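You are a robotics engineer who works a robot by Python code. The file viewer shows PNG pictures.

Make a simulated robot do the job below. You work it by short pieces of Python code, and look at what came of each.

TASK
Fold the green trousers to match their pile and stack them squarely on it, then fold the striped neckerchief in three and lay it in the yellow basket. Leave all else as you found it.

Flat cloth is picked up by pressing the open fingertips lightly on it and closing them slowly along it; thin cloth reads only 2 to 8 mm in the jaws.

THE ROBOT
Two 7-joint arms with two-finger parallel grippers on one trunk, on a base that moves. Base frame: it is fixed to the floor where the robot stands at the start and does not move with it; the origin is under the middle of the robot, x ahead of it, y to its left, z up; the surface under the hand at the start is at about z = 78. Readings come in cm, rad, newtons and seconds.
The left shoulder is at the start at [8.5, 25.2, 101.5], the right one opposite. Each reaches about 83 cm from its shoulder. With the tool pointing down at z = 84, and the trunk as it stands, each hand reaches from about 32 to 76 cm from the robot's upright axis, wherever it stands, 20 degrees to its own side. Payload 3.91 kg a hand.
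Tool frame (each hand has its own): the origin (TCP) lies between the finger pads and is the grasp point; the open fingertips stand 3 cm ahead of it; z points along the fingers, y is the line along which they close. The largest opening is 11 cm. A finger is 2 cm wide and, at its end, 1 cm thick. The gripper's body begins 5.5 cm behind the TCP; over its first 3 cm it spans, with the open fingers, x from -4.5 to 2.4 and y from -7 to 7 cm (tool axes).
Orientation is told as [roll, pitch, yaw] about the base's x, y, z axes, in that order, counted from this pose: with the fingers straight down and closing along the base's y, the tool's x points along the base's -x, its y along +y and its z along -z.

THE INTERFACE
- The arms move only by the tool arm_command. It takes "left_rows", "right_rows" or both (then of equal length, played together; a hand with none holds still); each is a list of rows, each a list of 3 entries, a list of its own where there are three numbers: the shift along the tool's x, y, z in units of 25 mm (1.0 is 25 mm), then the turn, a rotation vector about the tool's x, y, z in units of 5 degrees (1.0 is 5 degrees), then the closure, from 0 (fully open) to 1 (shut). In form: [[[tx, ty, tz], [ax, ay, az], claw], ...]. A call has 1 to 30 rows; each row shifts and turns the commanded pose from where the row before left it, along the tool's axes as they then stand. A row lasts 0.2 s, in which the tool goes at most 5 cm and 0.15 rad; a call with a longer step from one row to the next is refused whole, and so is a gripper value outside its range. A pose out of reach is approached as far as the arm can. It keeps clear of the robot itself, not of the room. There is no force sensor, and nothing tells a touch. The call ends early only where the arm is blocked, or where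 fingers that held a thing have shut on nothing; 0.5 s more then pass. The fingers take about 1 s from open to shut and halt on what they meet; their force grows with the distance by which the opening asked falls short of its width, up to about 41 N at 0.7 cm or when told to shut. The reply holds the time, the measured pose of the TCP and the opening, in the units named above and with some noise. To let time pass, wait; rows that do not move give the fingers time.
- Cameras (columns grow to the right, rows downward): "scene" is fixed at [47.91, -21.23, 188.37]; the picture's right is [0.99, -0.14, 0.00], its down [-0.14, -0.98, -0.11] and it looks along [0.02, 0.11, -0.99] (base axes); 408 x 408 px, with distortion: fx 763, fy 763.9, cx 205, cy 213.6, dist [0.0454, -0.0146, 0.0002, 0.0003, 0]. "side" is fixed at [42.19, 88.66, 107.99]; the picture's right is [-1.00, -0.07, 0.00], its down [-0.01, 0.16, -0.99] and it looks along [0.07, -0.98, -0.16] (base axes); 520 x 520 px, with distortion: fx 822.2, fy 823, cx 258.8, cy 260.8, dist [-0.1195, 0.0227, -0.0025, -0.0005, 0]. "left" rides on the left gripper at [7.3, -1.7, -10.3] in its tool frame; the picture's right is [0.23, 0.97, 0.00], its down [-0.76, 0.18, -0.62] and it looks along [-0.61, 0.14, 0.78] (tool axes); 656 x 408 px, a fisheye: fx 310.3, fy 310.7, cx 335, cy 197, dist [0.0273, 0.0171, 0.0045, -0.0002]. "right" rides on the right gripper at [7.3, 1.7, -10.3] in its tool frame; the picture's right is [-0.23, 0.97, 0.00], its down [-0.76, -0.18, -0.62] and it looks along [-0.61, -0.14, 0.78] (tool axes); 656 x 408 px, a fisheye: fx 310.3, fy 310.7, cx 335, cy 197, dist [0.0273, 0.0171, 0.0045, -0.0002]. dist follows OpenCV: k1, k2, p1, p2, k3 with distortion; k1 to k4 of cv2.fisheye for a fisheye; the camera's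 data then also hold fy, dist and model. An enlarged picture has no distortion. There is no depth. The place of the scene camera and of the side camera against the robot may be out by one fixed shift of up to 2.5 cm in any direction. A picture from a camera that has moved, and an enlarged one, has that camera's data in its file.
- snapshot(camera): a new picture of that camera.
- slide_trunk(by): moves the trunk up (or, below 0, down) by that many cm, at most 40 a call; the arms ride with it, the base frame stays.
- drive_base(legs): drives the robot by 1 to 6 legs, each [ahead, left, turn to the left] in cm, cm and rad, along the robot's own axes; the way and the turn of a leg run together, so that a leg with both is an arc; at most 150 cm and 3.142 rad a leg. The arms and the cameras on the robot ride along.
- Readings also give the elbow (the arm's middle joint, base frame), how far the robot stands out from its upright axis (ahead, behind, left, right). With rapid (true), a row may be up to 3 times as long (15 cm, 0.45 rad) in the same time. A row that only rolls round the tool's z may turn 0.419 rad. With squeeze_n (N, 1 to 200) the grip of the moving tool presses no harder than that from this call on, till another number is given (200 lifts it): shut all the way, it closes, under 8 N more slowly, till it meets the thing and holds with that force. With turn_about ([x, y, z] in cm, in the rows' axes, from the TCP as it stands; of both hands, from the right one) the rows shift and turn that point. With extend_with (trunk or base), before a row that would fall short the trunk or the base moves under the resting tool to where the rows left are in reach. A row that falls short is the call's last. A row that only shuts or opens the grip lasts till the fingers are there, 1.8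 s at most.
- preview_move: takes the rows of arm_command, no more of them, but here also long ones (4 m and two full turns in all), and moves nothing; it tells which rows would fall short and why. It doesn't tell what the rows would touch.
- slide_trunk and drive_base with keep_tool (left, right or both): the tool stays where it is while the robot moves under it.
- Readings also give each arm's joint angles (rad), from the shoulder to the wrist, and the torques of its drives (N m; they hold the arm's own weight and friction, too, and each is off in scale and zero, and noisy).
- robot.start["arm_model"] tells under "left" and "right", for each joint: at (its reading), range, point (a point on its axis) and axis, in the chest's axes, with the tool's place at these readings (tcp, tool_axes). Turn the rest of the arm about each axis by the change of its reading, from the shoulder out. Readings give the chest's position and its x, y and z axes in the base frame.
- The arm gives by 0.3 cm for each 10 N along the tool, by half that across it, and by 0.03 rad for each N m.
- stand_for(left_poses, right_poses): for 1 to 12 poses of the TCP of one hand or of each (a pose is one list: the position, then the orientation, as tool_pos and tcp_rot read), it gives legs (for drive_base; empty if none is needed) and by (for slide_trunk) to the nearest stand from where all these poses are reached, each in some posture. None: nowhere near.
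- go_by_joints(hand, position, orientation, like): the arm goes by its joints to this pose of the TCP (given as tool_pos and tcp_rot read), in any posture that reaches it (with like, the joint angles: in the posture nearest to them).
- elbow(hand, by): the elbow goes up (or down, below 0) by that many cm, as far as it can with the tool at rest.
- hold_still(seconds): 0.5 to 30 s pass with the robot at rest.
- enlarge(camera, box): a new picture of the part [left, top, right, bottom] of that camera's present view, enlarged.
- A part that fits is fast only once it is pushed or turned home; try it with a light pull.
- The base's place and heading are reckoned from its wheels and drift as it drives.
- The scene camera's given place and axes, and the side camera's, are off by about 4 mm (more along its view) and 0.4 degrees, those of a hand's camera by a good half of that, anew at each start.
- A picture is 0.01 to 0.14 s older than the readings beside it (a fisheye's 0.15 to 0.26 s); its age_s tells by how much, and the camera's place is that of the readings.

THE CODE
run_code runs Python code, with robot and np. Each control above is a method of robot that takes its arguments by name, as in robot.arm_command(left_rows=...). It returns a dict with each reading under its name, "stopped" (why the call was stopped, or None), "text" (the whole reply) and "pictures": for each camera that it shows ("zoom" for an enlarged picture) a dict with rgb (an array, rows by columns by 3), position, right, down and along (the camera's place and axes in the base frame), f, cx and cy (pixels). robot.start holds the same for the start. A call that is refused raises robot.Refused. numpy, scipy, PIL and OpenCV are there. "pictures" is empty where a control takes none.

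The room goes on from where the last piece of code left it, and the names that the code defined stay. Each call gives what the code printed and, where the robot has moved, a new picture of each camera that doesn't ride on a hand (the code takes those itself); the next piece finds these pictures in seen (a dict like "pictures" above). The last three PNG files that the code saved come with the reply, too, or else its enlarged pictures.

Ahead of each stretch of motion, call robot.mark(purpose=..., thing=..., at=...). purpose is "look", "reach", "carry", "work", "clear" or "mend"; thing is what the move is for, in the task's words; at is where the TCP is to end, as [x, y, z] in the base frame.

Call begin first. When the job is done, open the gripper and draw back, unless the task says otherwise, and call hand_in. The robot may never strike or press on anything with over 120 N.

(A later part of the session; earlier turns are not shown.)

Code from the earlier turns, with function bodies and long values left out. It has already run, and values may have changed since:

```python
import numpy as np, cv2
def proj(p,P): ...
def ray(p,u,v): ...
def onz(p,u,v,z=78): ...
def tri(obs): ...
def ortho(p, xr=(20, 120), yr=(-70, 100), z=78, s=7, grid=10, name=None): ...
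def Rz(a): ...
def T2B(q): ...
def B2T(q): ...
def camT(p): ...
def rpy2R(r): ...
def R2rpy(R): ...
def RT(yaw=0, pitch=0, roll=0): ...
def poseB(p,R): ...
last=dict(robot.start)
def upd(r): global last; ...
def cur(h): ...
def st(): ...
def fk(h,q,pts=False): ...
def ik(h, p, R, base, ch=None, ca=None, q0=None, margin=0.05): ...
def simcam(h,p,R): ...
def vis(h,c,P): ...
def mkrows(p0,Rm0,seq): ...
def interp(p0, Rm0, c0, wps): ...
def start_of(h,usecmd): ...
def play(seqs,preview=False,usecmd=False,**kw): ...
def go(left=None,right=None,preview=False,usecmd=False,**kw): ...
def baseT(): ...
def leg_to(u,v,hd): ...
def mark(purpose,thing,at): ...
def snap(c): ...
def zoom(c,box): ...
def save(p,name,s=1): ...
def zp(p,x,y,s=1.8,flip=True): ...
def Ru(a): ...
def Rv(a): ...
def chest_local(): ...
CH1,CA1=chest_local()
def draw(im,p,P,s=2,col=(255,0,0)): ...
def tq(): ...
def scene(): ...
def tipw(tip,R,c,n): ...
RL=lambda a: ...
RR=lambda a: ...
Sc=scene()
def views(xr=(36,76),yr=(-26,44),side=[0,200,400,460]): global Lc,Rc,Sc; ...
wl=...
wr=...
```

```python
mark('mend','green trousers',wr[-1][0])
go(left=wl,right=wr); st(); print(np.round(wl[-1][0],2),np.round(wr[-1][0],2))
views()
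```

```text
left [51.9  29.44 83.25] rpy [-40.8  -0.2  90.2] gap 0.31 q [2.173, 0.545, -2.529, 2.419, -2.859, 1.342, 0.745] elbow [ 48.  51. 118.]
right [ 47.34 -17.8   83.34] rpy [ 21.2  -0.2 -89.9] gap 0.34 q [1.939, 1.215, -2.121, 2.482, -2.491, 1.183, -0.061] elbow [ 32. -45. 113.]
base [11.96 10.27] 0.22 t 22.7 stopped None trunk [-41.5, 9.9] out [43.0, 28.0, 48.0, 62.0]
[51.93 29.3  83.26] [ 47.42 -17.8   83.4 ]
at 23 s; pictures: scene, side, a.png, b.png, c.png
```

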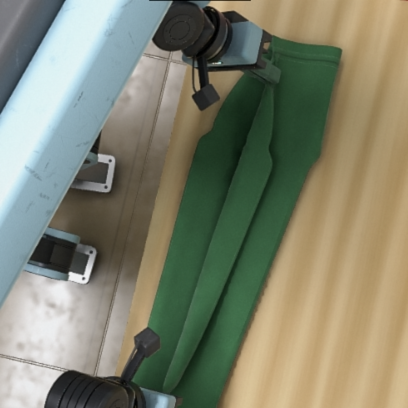

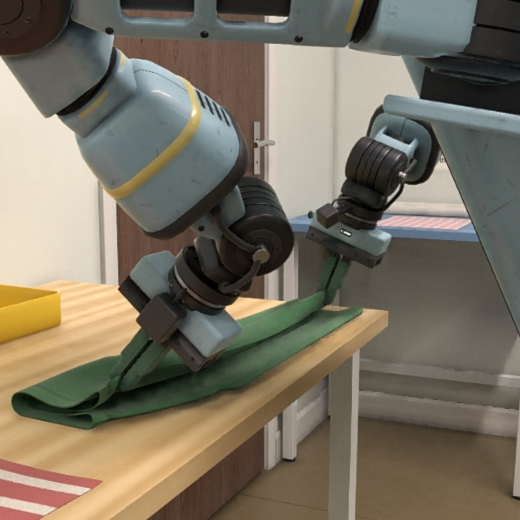

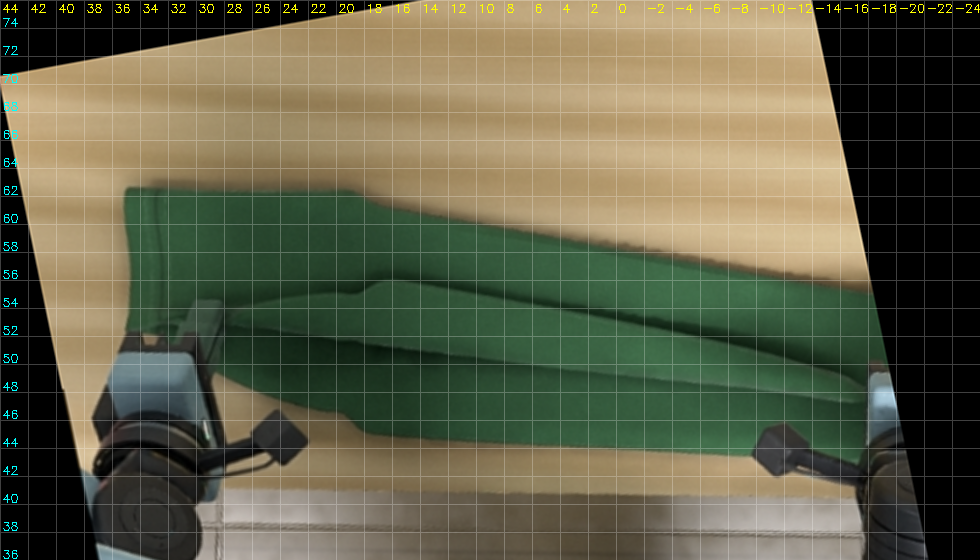

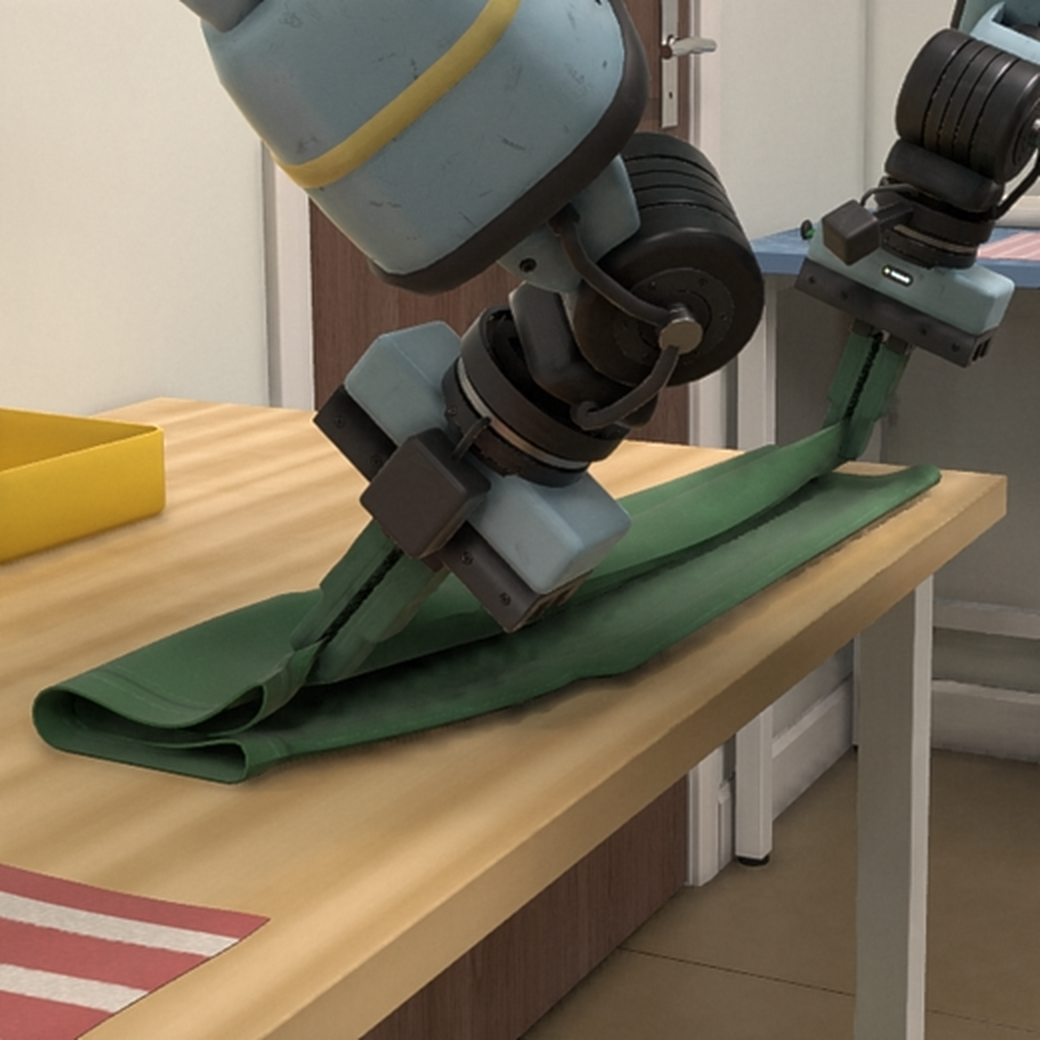

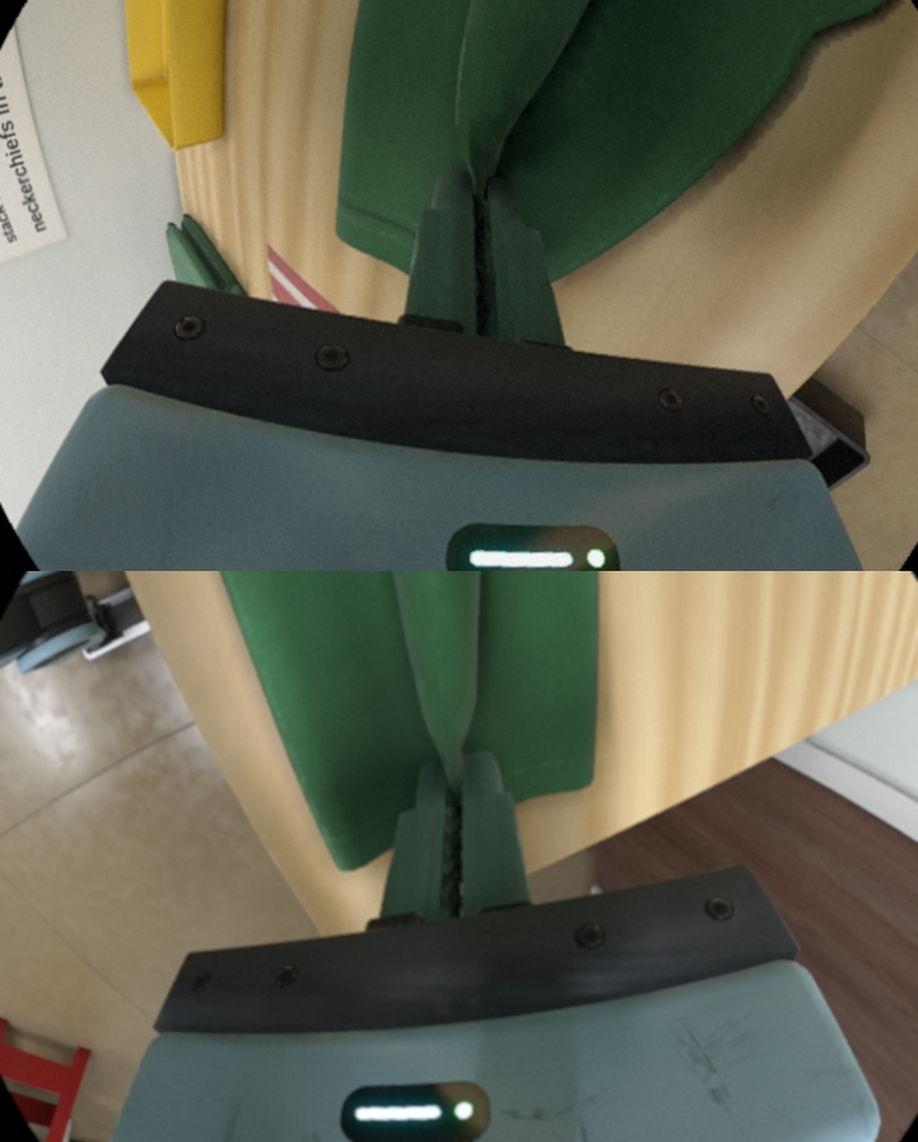

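```python
wl=[tipw([53.4,29.3,81.2],RL(-40),0.75,3),tipw([51.8,29.3,83.6],RL(-34),0.72,2),tipw([52.5,28,87],RL(-20),0.72,3)]
wr=[tipw([48.0,-17.8,80.6],RR(-19),0.7,3),tipw([46.2,-17.8,83],RR(-11),0.65,2),tipw([47,-18,86],RR(-4),0.6,3)]
mark('clear','green trousers',wr[-1][0])
go(left=wl,right=wr,preview=True)
go(left=wl,right=wr); st(); views()
```

```text
left rows 8 max step 1.69 max turn 4.7
right rows 8 max step 1.65 max turn 4.0
every row is in reach
left [51.5  27.93 89.86] rpy [-20.1   0.4  90. ] gap 3.1 q [2.253, 0.747, -2.128, 2.405, -2.121, 1.22, 0.209] elbow [ 44.  56. 120.]
right [ 46.87 -17.96  89.08] rpy [  4.1  -0.2 -89.7] gap 4.5 q [2.15, 1.206, -2.011, 2.423, -1.847, 1.309, -0.328] elbow [ 33. -45. 116.]
base [11.95 10.28] 0.22 t 25.0 stopped None trunk [-41.5, 9.9] out [43.0, 28.0, 53.0, 62.0]
at 25 s; pictures: scene, side, a.png, b.png, c.png
```

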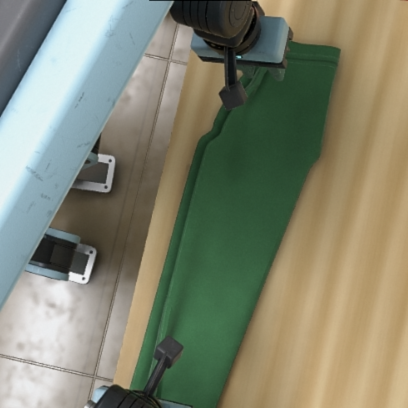

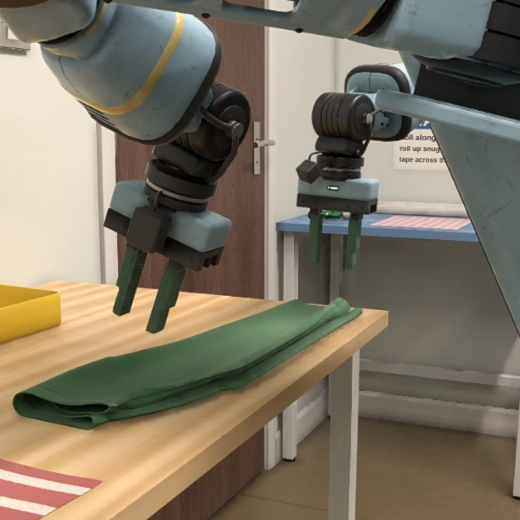

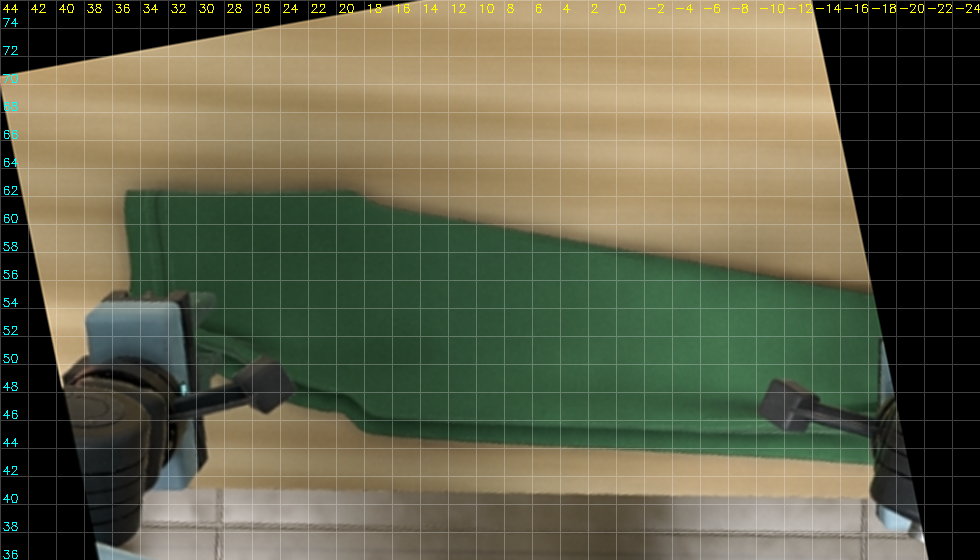

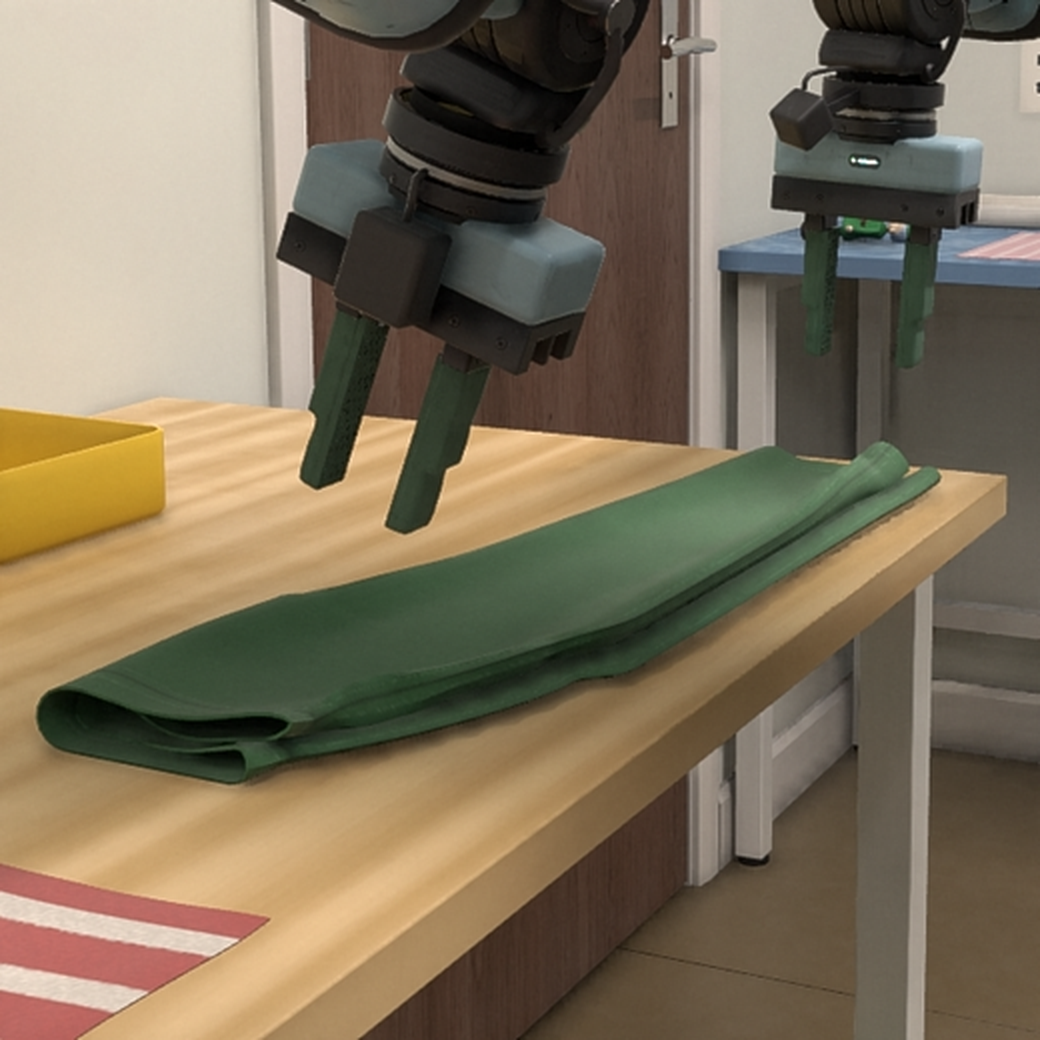

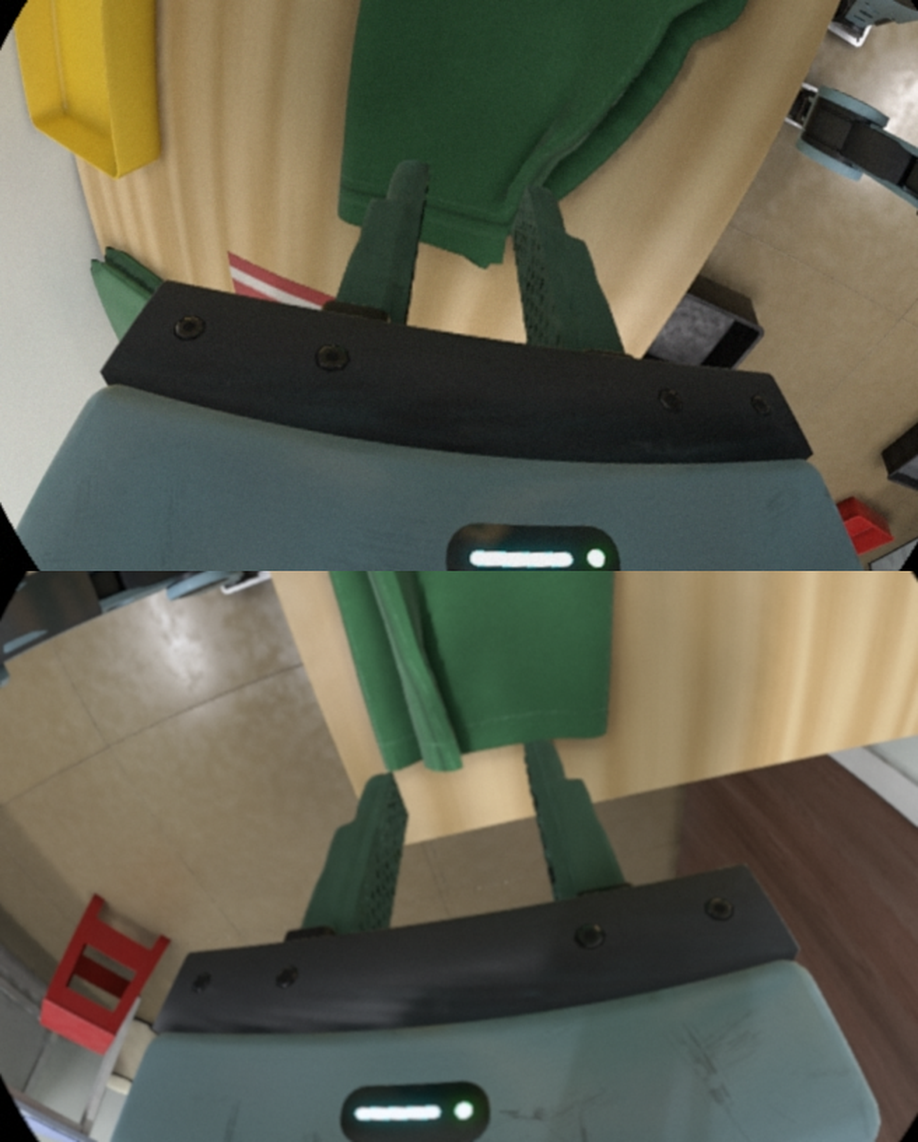

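```python
save(zoom('side',[280,275,380,345]),'a.png',1.6)
Zh=zoom('right',[220,0,460,200]); save(Zh,'b.png',1.3)
a=ortho(Rc,xr=(38,66),yr=(-28,0),s=22,grid=2,z=79); b=ortho(Lc,xr=(38,66),yr=(14,42),s=22,grid=2,z=79); save(np.hstack([b,a]),'c.png')
```

```text
at 25 s; pictures: a.png, b.png, c.png
```

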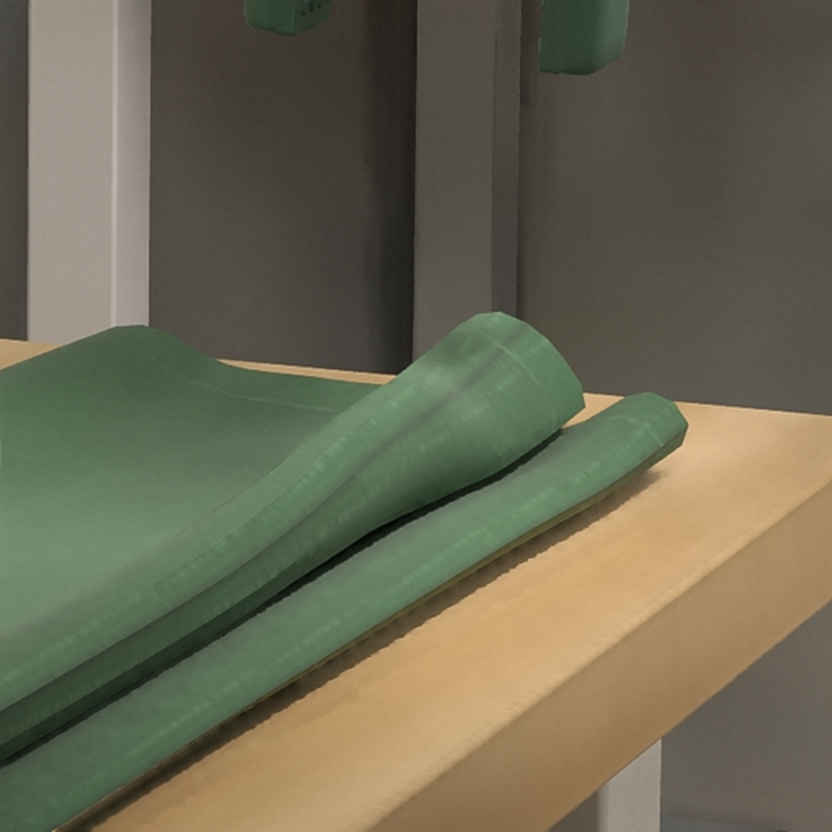

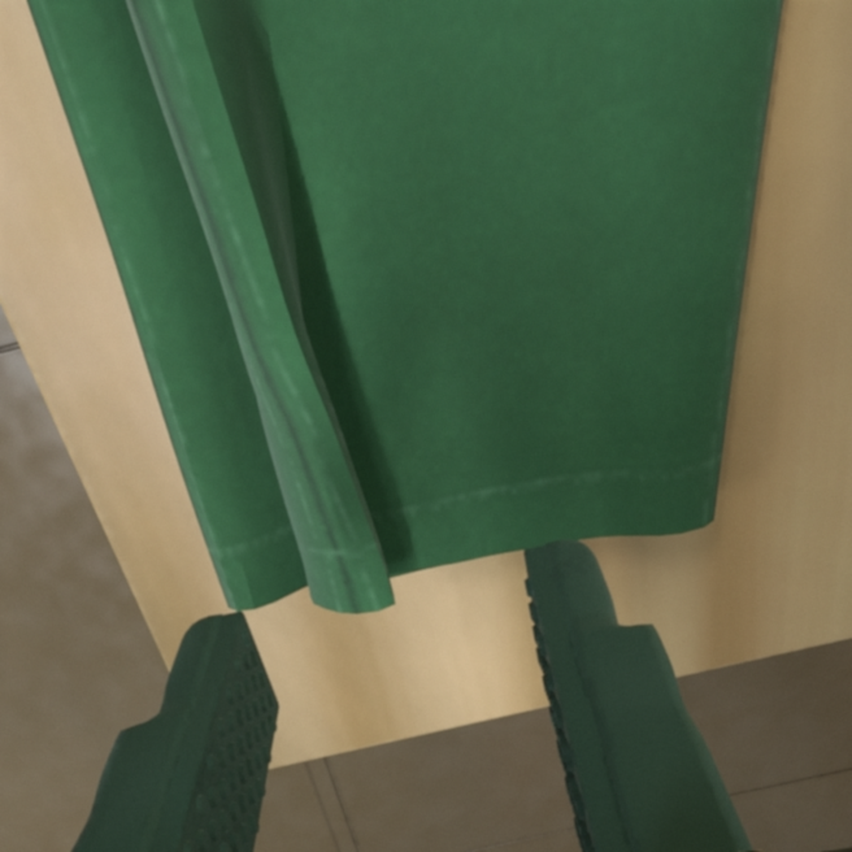

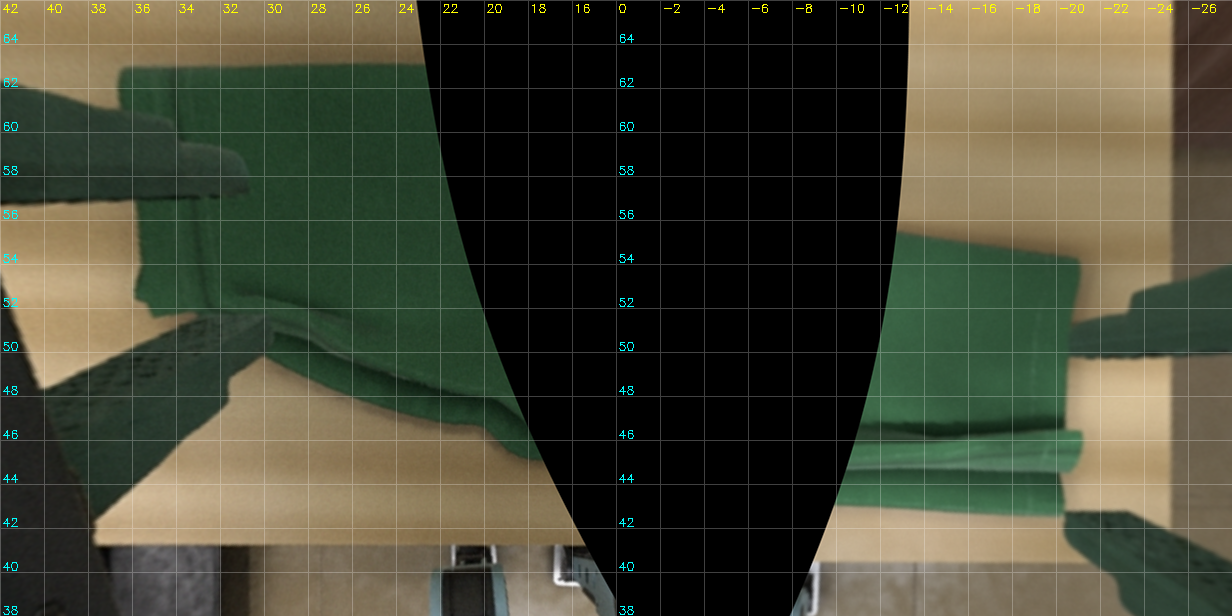

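```python
RRh=lambda a: Ru(a)@RT(0); RLw=lambda a: Ru(a)@RT(180)
wr=[tipw([48.8,-19,84.5],Ru(3)@RT(-25),0.55,8),tipw([49,-19,80],RRh(6),0.55,4),tipw([49,-19,77.85],RRh(6),0.55,3)]
wl=[tipw([56,33,85.5],Ru(-3)@RT(153),0.5,8),tipw([56.3,33.7,80.8],RLw(-6),0.5,4),tipw([56.3,33.7,78.15],RLw(-6),0.5,3)]
mark('reach','green trousers',wr[-1][0])
go(left=wl,right=wr,preview=True)
for a in (-25,-35,-45):
    w=tipw([49,7.3,81.2],RRh(a),1,1); print('R',a,ik('right',w[0],w[1],baseT(),CH1,CA1,None,0.02))
    w=tipw([56.3,0,83],RLw(-a),1,1); print('L',a,ik('left',w[0],w[1],baseT(),CH1,CA1,[2.2,0.7,-2,2,-1.8,1.3,0.8],0.02))
```

```text
left rows 15 max step 1.47 max turn 8.3
right rows 15 max step 1.38 max turn 8.1
every row is in reach
R -25 (np.float64(0.0), array([ 2.02, -0.03, -2.01,  1.73, -1.55,  1.56, -1.39]), array([ 52., -11., 114.]))
L -25 (np.float64(0.42), array([ 1.7 , -0.38, -1.57,  0.96, -1.98,  1.91,  1.33]), array([ 47.,  20., 106.]))
R -35 (np.float64(0.0), array([ 2.01, -0.15, -2.06,  1.59, -1.49,  1.68, -1.41]), array([ 51.,  -7., 114.]))
L -35 (np.float64(2.97), array([ 1.68, -0.38, -1.59,  0.98, -2.02,  1.99,  1.35]), array([ 46.,  20., 106.]))
R -45 (np.float64(0.0), array([ 1.97, -0.26, -2.12,  1.45, -1.44,  1.81, -1.45]), array([ 50.,  -4., 112.]))
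L -45 (np.float64(5.58), array([ 1.73, -0.38, -1.71,  1.  , -1.93,  1.99,  1.37]), array([ 47.,  20., 107.]))
at 25 s; pictures: scene, side
```

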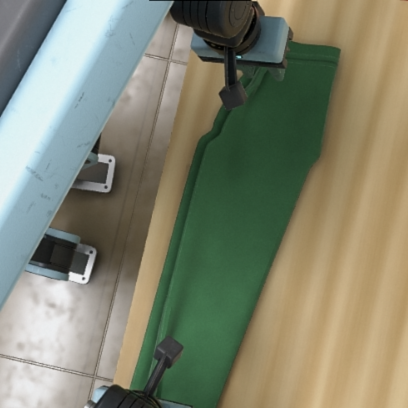

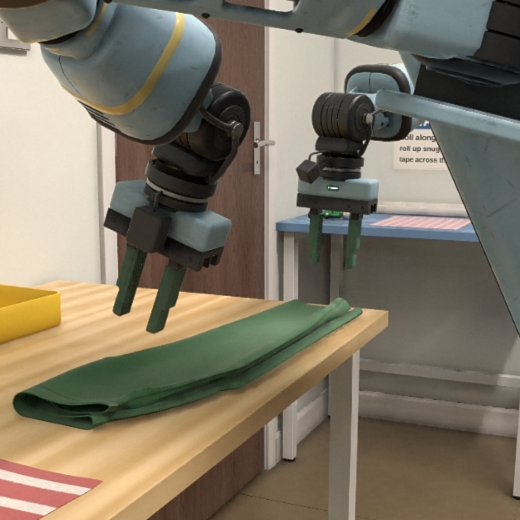

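```python
go(left=wl,right=wr); st(); tq(); print(np.round(wl[-1][0],2),np.round(wr[-1][0],2))
def fingers():
    Zl=zoom('left',[225,50,445,270]); Zr=zoom('right',[225,50,445,270]); save(np.hstack([Zl['rgb'],Zr['rgb']]),'a.png')
fingers()
save(zoom('side',[270,260,380,350]),'b.png',1.5); save(zoom('side',[0,340,130,460]),'c.png',1.5)
```

```text
left [56.28 34.   81.42] rpy [   5.4    0.  -180. ] gap 5.49 q [2.021, 0.864, -2.061, 1.948, -1.705, 1.038, 1.1] elbow [ 42.  59. 114.]
right [ 48.99 -19.22  81.39] rpy [ 5.5 -0.2 -0.4] gap 4.99 q [2.053, 1.154, -2.15, 2.189, -1.845, 1.038, -2.054] elbow [ 34. -44. 114.]
base [11.95 10.28] 0.22 t 28.8 stopped None trunk [-41.5, 9.9] out [54.0, 28.0, 56.0, 62.0]
tqL [12.59, -0.23, 3.87, 2.18, -0.12, -0.11, 0.15] 
tqR [9.88, -1.17, 2.77, -2.12, -0.47, 0.1, 0.04]
[56.3  34.01 81.13] [ 49.   -19.31  80.83]
at 29 s; pictures: scene, side, a.png, b.png, c.png
```

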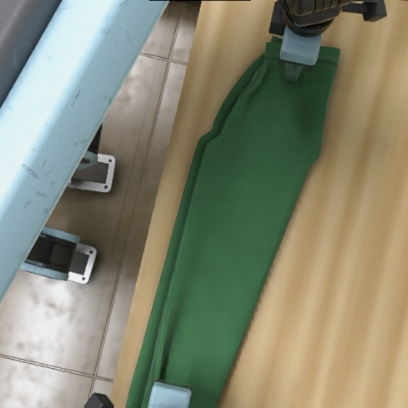

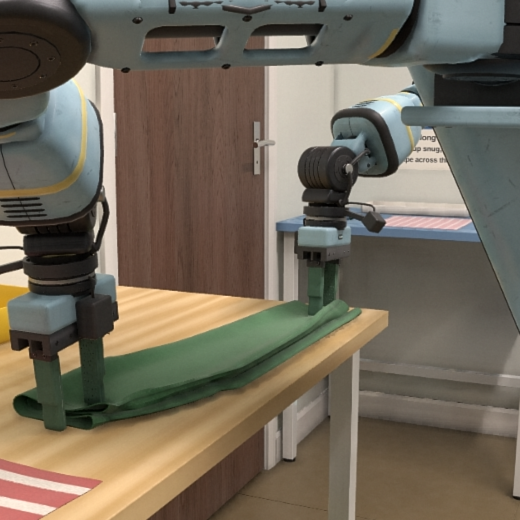

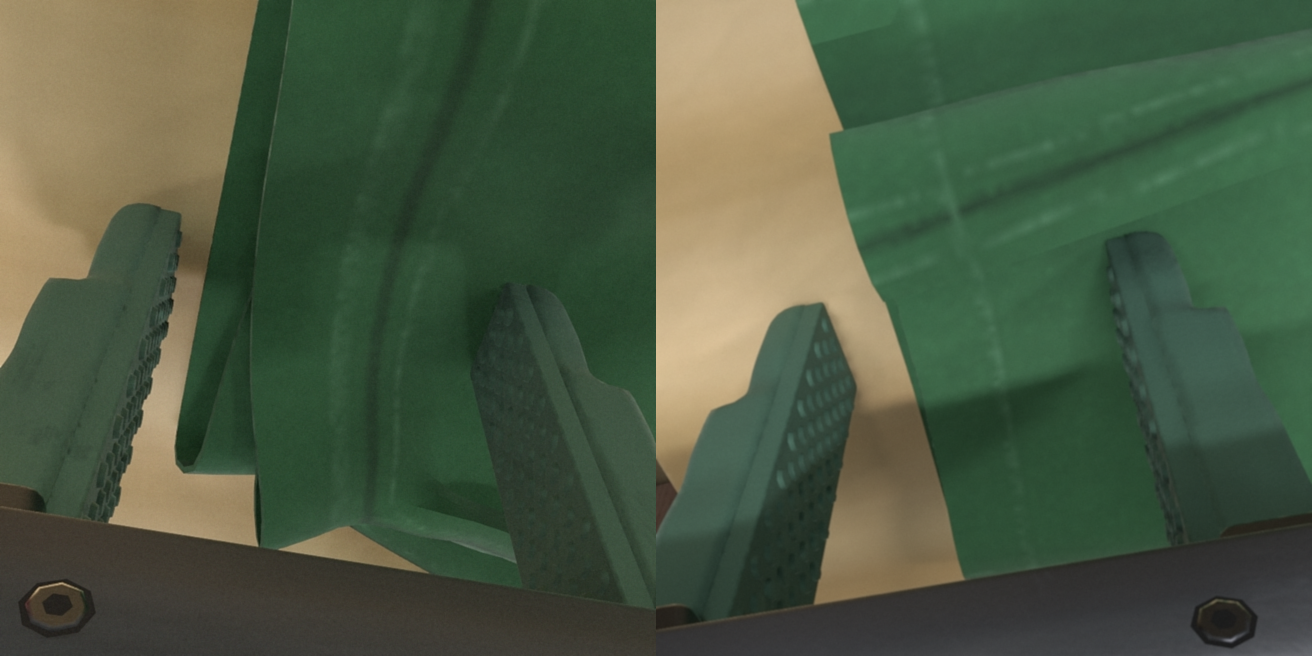

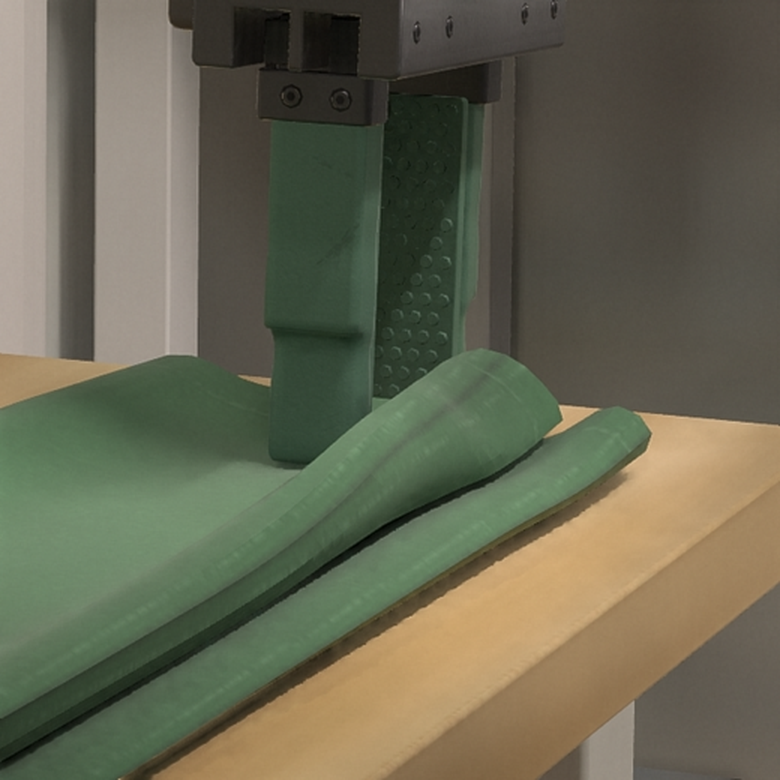

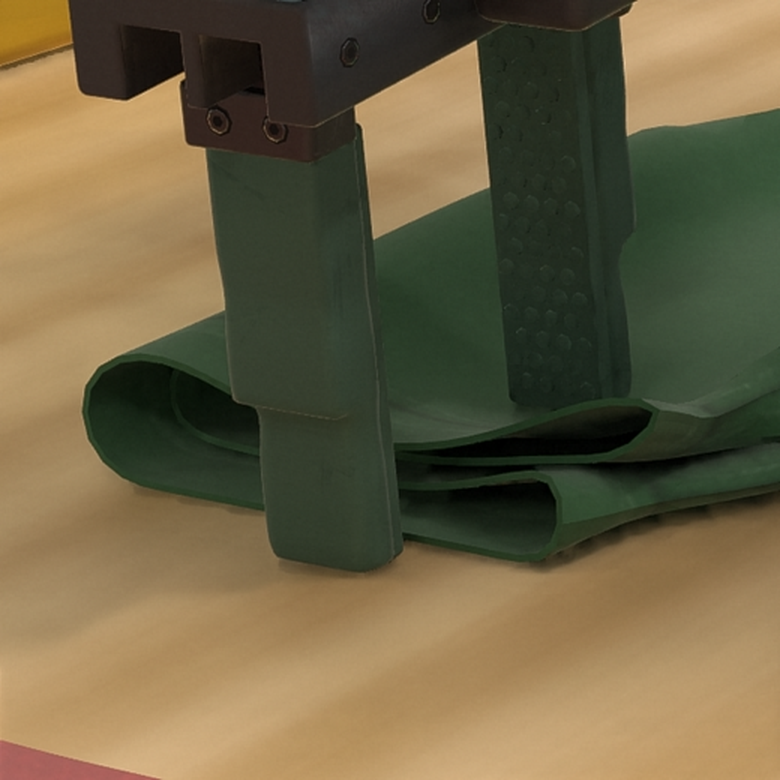

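```python
wr=[tipw([49,-18.5,78.0],RRh(5),0.67,2),tipw([49,-17.3,78.15],RRh(2),1,6)]
wl=[tipw([56.3,33.15,78.1],RLw(-5),0.63,2),tipw([56.3,31.8,78.25],RLw(-2),1,6)]
mark('reach','green trousers',wr[-1][0])
go(left=wl,right=wr,usecmd=True); st(); tq()
fingers()
save(zoom('side',[270,260,380,350]),'b.png',1.5); save(zoom('side',[0,340,130,460]),'c.png',1.5)
```

```text
left [56.4  31.9  81.63] rpy [   1.9    0.3 -180. ] gap 0.84 q [2.025, 0.782, -2.056, 1.948, -1.74, 1.094, 1.199] elbow [ 44.  57. 114.]
right [ 49.   -17.51  81.46] rpy [ 2.3 -0.3 -0.4] gap 0.87 q [2.044, 1.075, -2.14, 2.208, -1.89, 1.096, -1.936] elbow [ 36. -43. 114.]
base [11.95 10.28] 0.22 t 30.8 stopped None trunk [-41.5, 9.9] out [54.0, 28.0, 54.0, 61.0]
tqL [12.36, -1.36, 4.15, 2.6, -0.11, -0.45, 0.21] 
tqR [12.34, -1.69, 5.29, 0.19, 0.13, -0.13, 0.14]
at 31 s; pictures: scene, side, a.png, b.png, c.png
```

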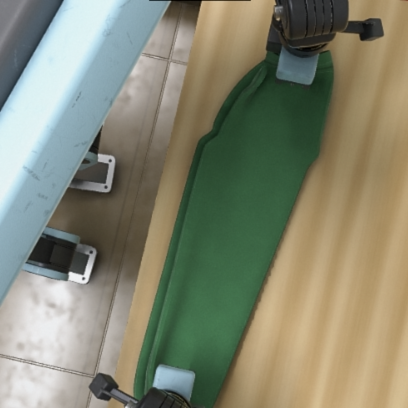

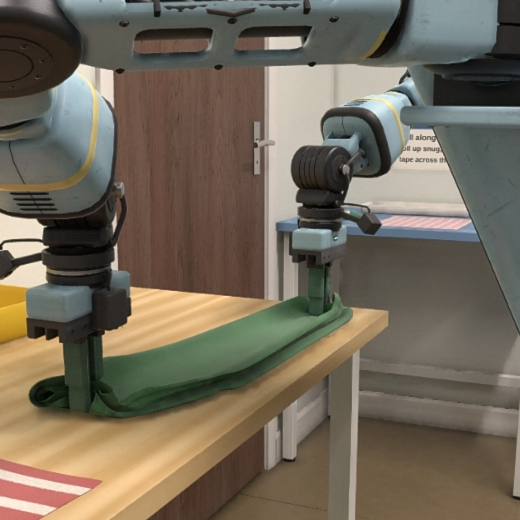

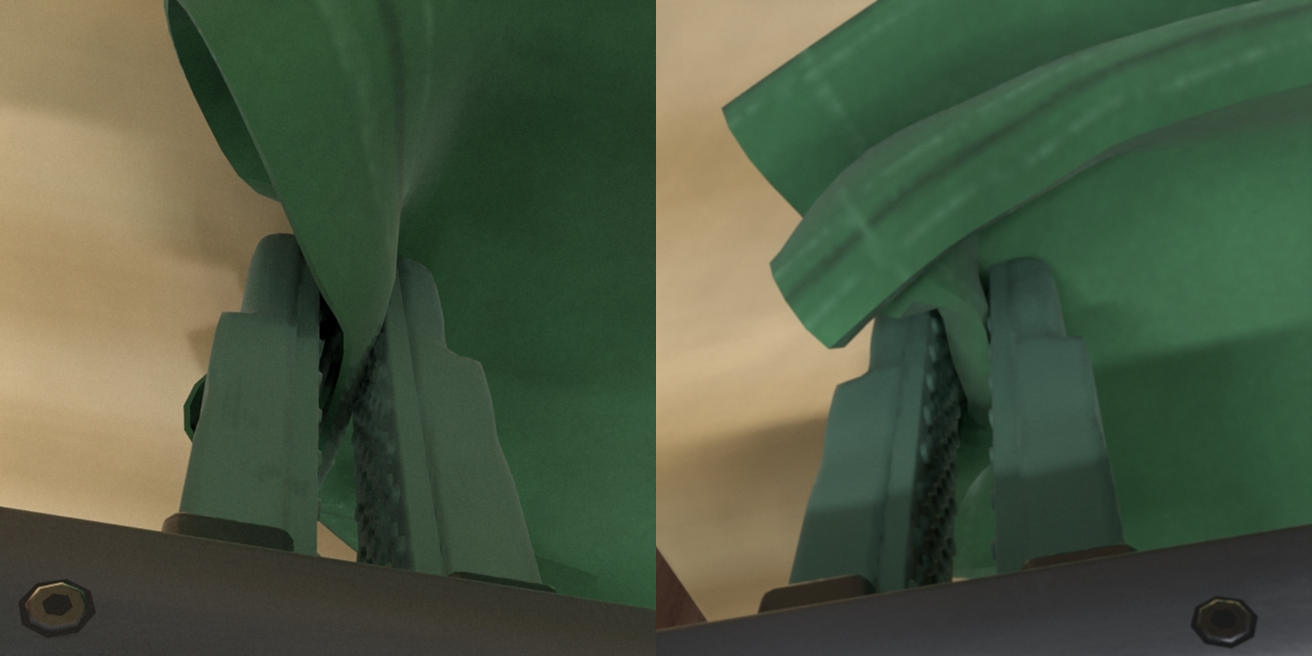

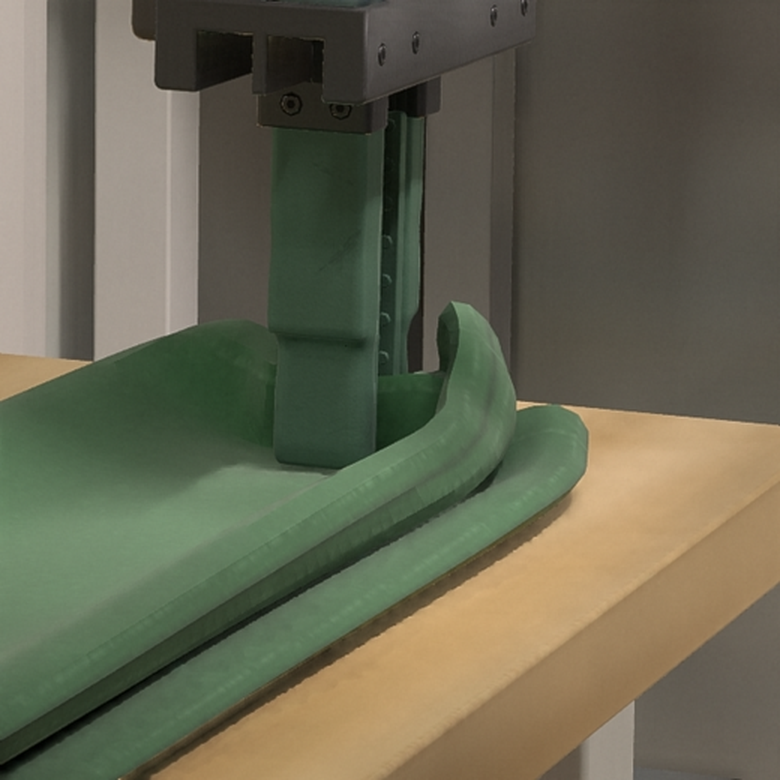

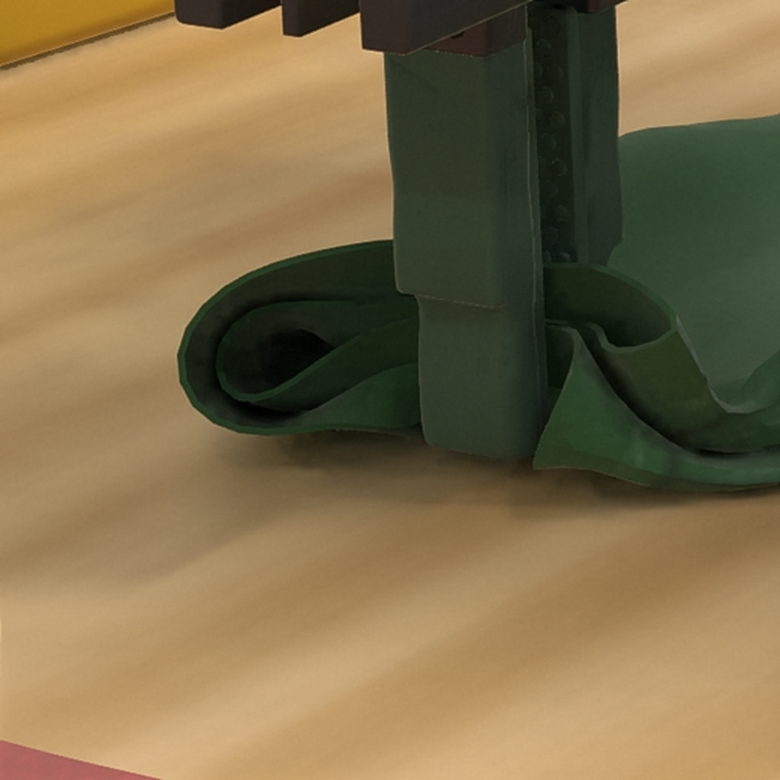

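```python
RRy=lambda a,y: Rz(np.radians(y))@Ru(a)@RT(0)
wr=[tipw([49.1,-15.2,84],RRy(8,0),1,3),tipw([49.4,-10,89],RRy(0,-1),1,3),tipw([49.7,-3.8,91],RRy(-14,-2.5),1,3),tipw([50,1,87.8],RRy(-28,-4),1,3),tipw([50.1,4.6,84.2],RRy(-38,-5),1,3)]
mark('work','green trousers',wr[-1][0])
go(right=wr,preview=True)
go(right=wr,usecmd=True); st(); views(side=[0,220,360,460])
```

```text
right rows 15 max step 2.74 max turn 4.7
every row is in reach
left [56.41 31.87 81.63] rpy [   2.     0.2 -180. ] gap 0.84 q [2.026, 0.782, -2.054, 1.95, -1.738, 1.096, 1.199] elbow [ 44.  57. 114.]
right [50.32  6.34 86.58] rpy [-38.1   0.   -5.4] gap 0.87 q [2.089, -0.093, -2.072, 1.616, -1.384, 1.714, -1.398] elbow [ 51.  -9. 116.]
base [11.95 10.28] 0.22 t 34.3 stopped None trunk [-41.5, 9.9] out [54.0, 28.0, 54.0, 31.0]
at 34 s; pictures: scene, side, a.png, b.png, c.png
```

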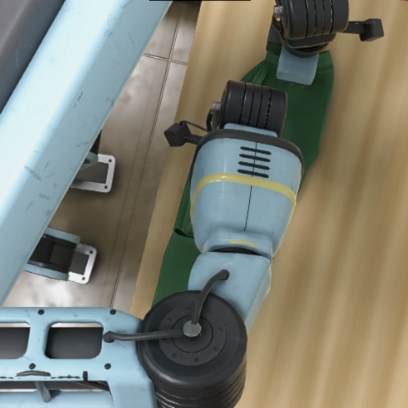

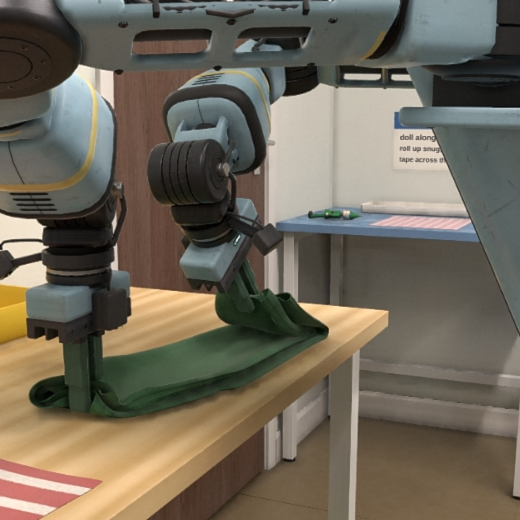

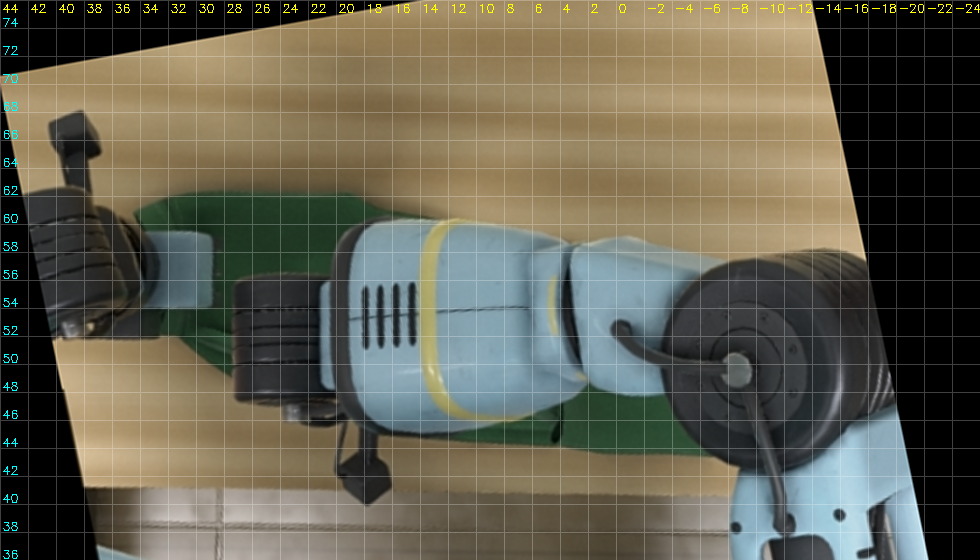

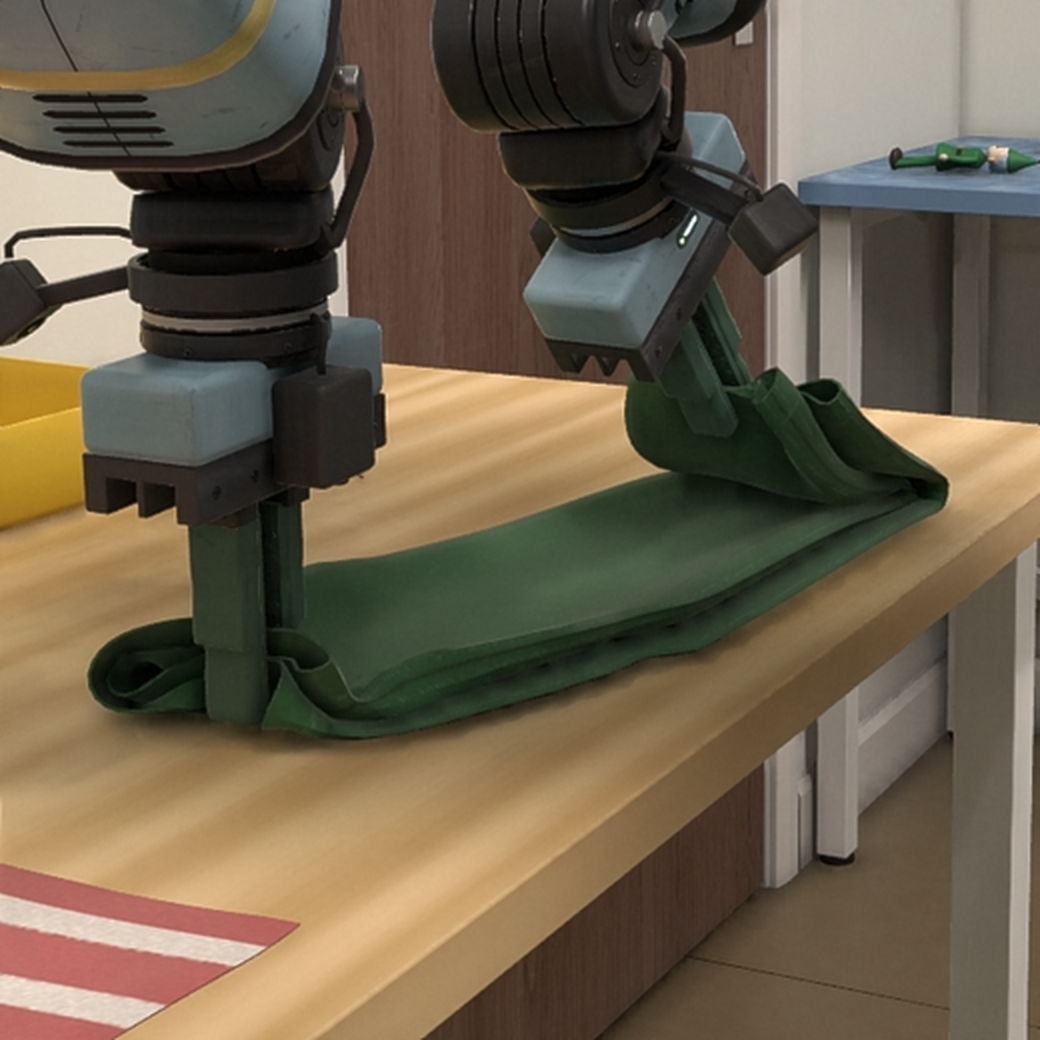

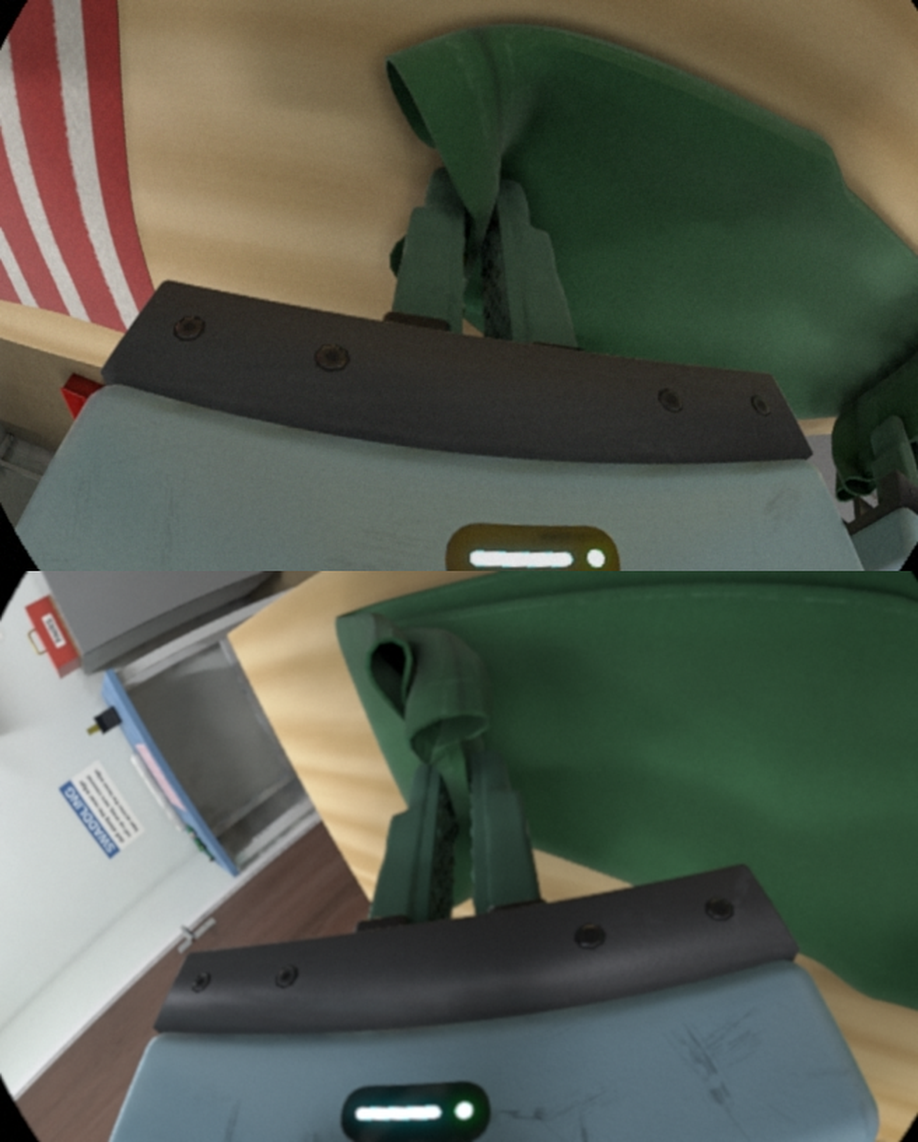

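```python
Z=zoom('right',[200,0,400,180]); save(Z,'b.png',1.3)
a=ortho(Rc,xr=(38,66),yr=(-14,26),s=22,grid=2,z=79); save(a,'a.png')
for z in (78.3,79,80): print(z,onz(Rc,337/1.4,(620-571)/1.4,z))
```

```text
78.3 [43.43479434 -8.04216166 78.3       ]
79 [43.44720488 -7.00276858 79.        ]
80 [43.46493422 -5.51792133 80.        ]
at 34 s; pictures: b.png, a.png
```

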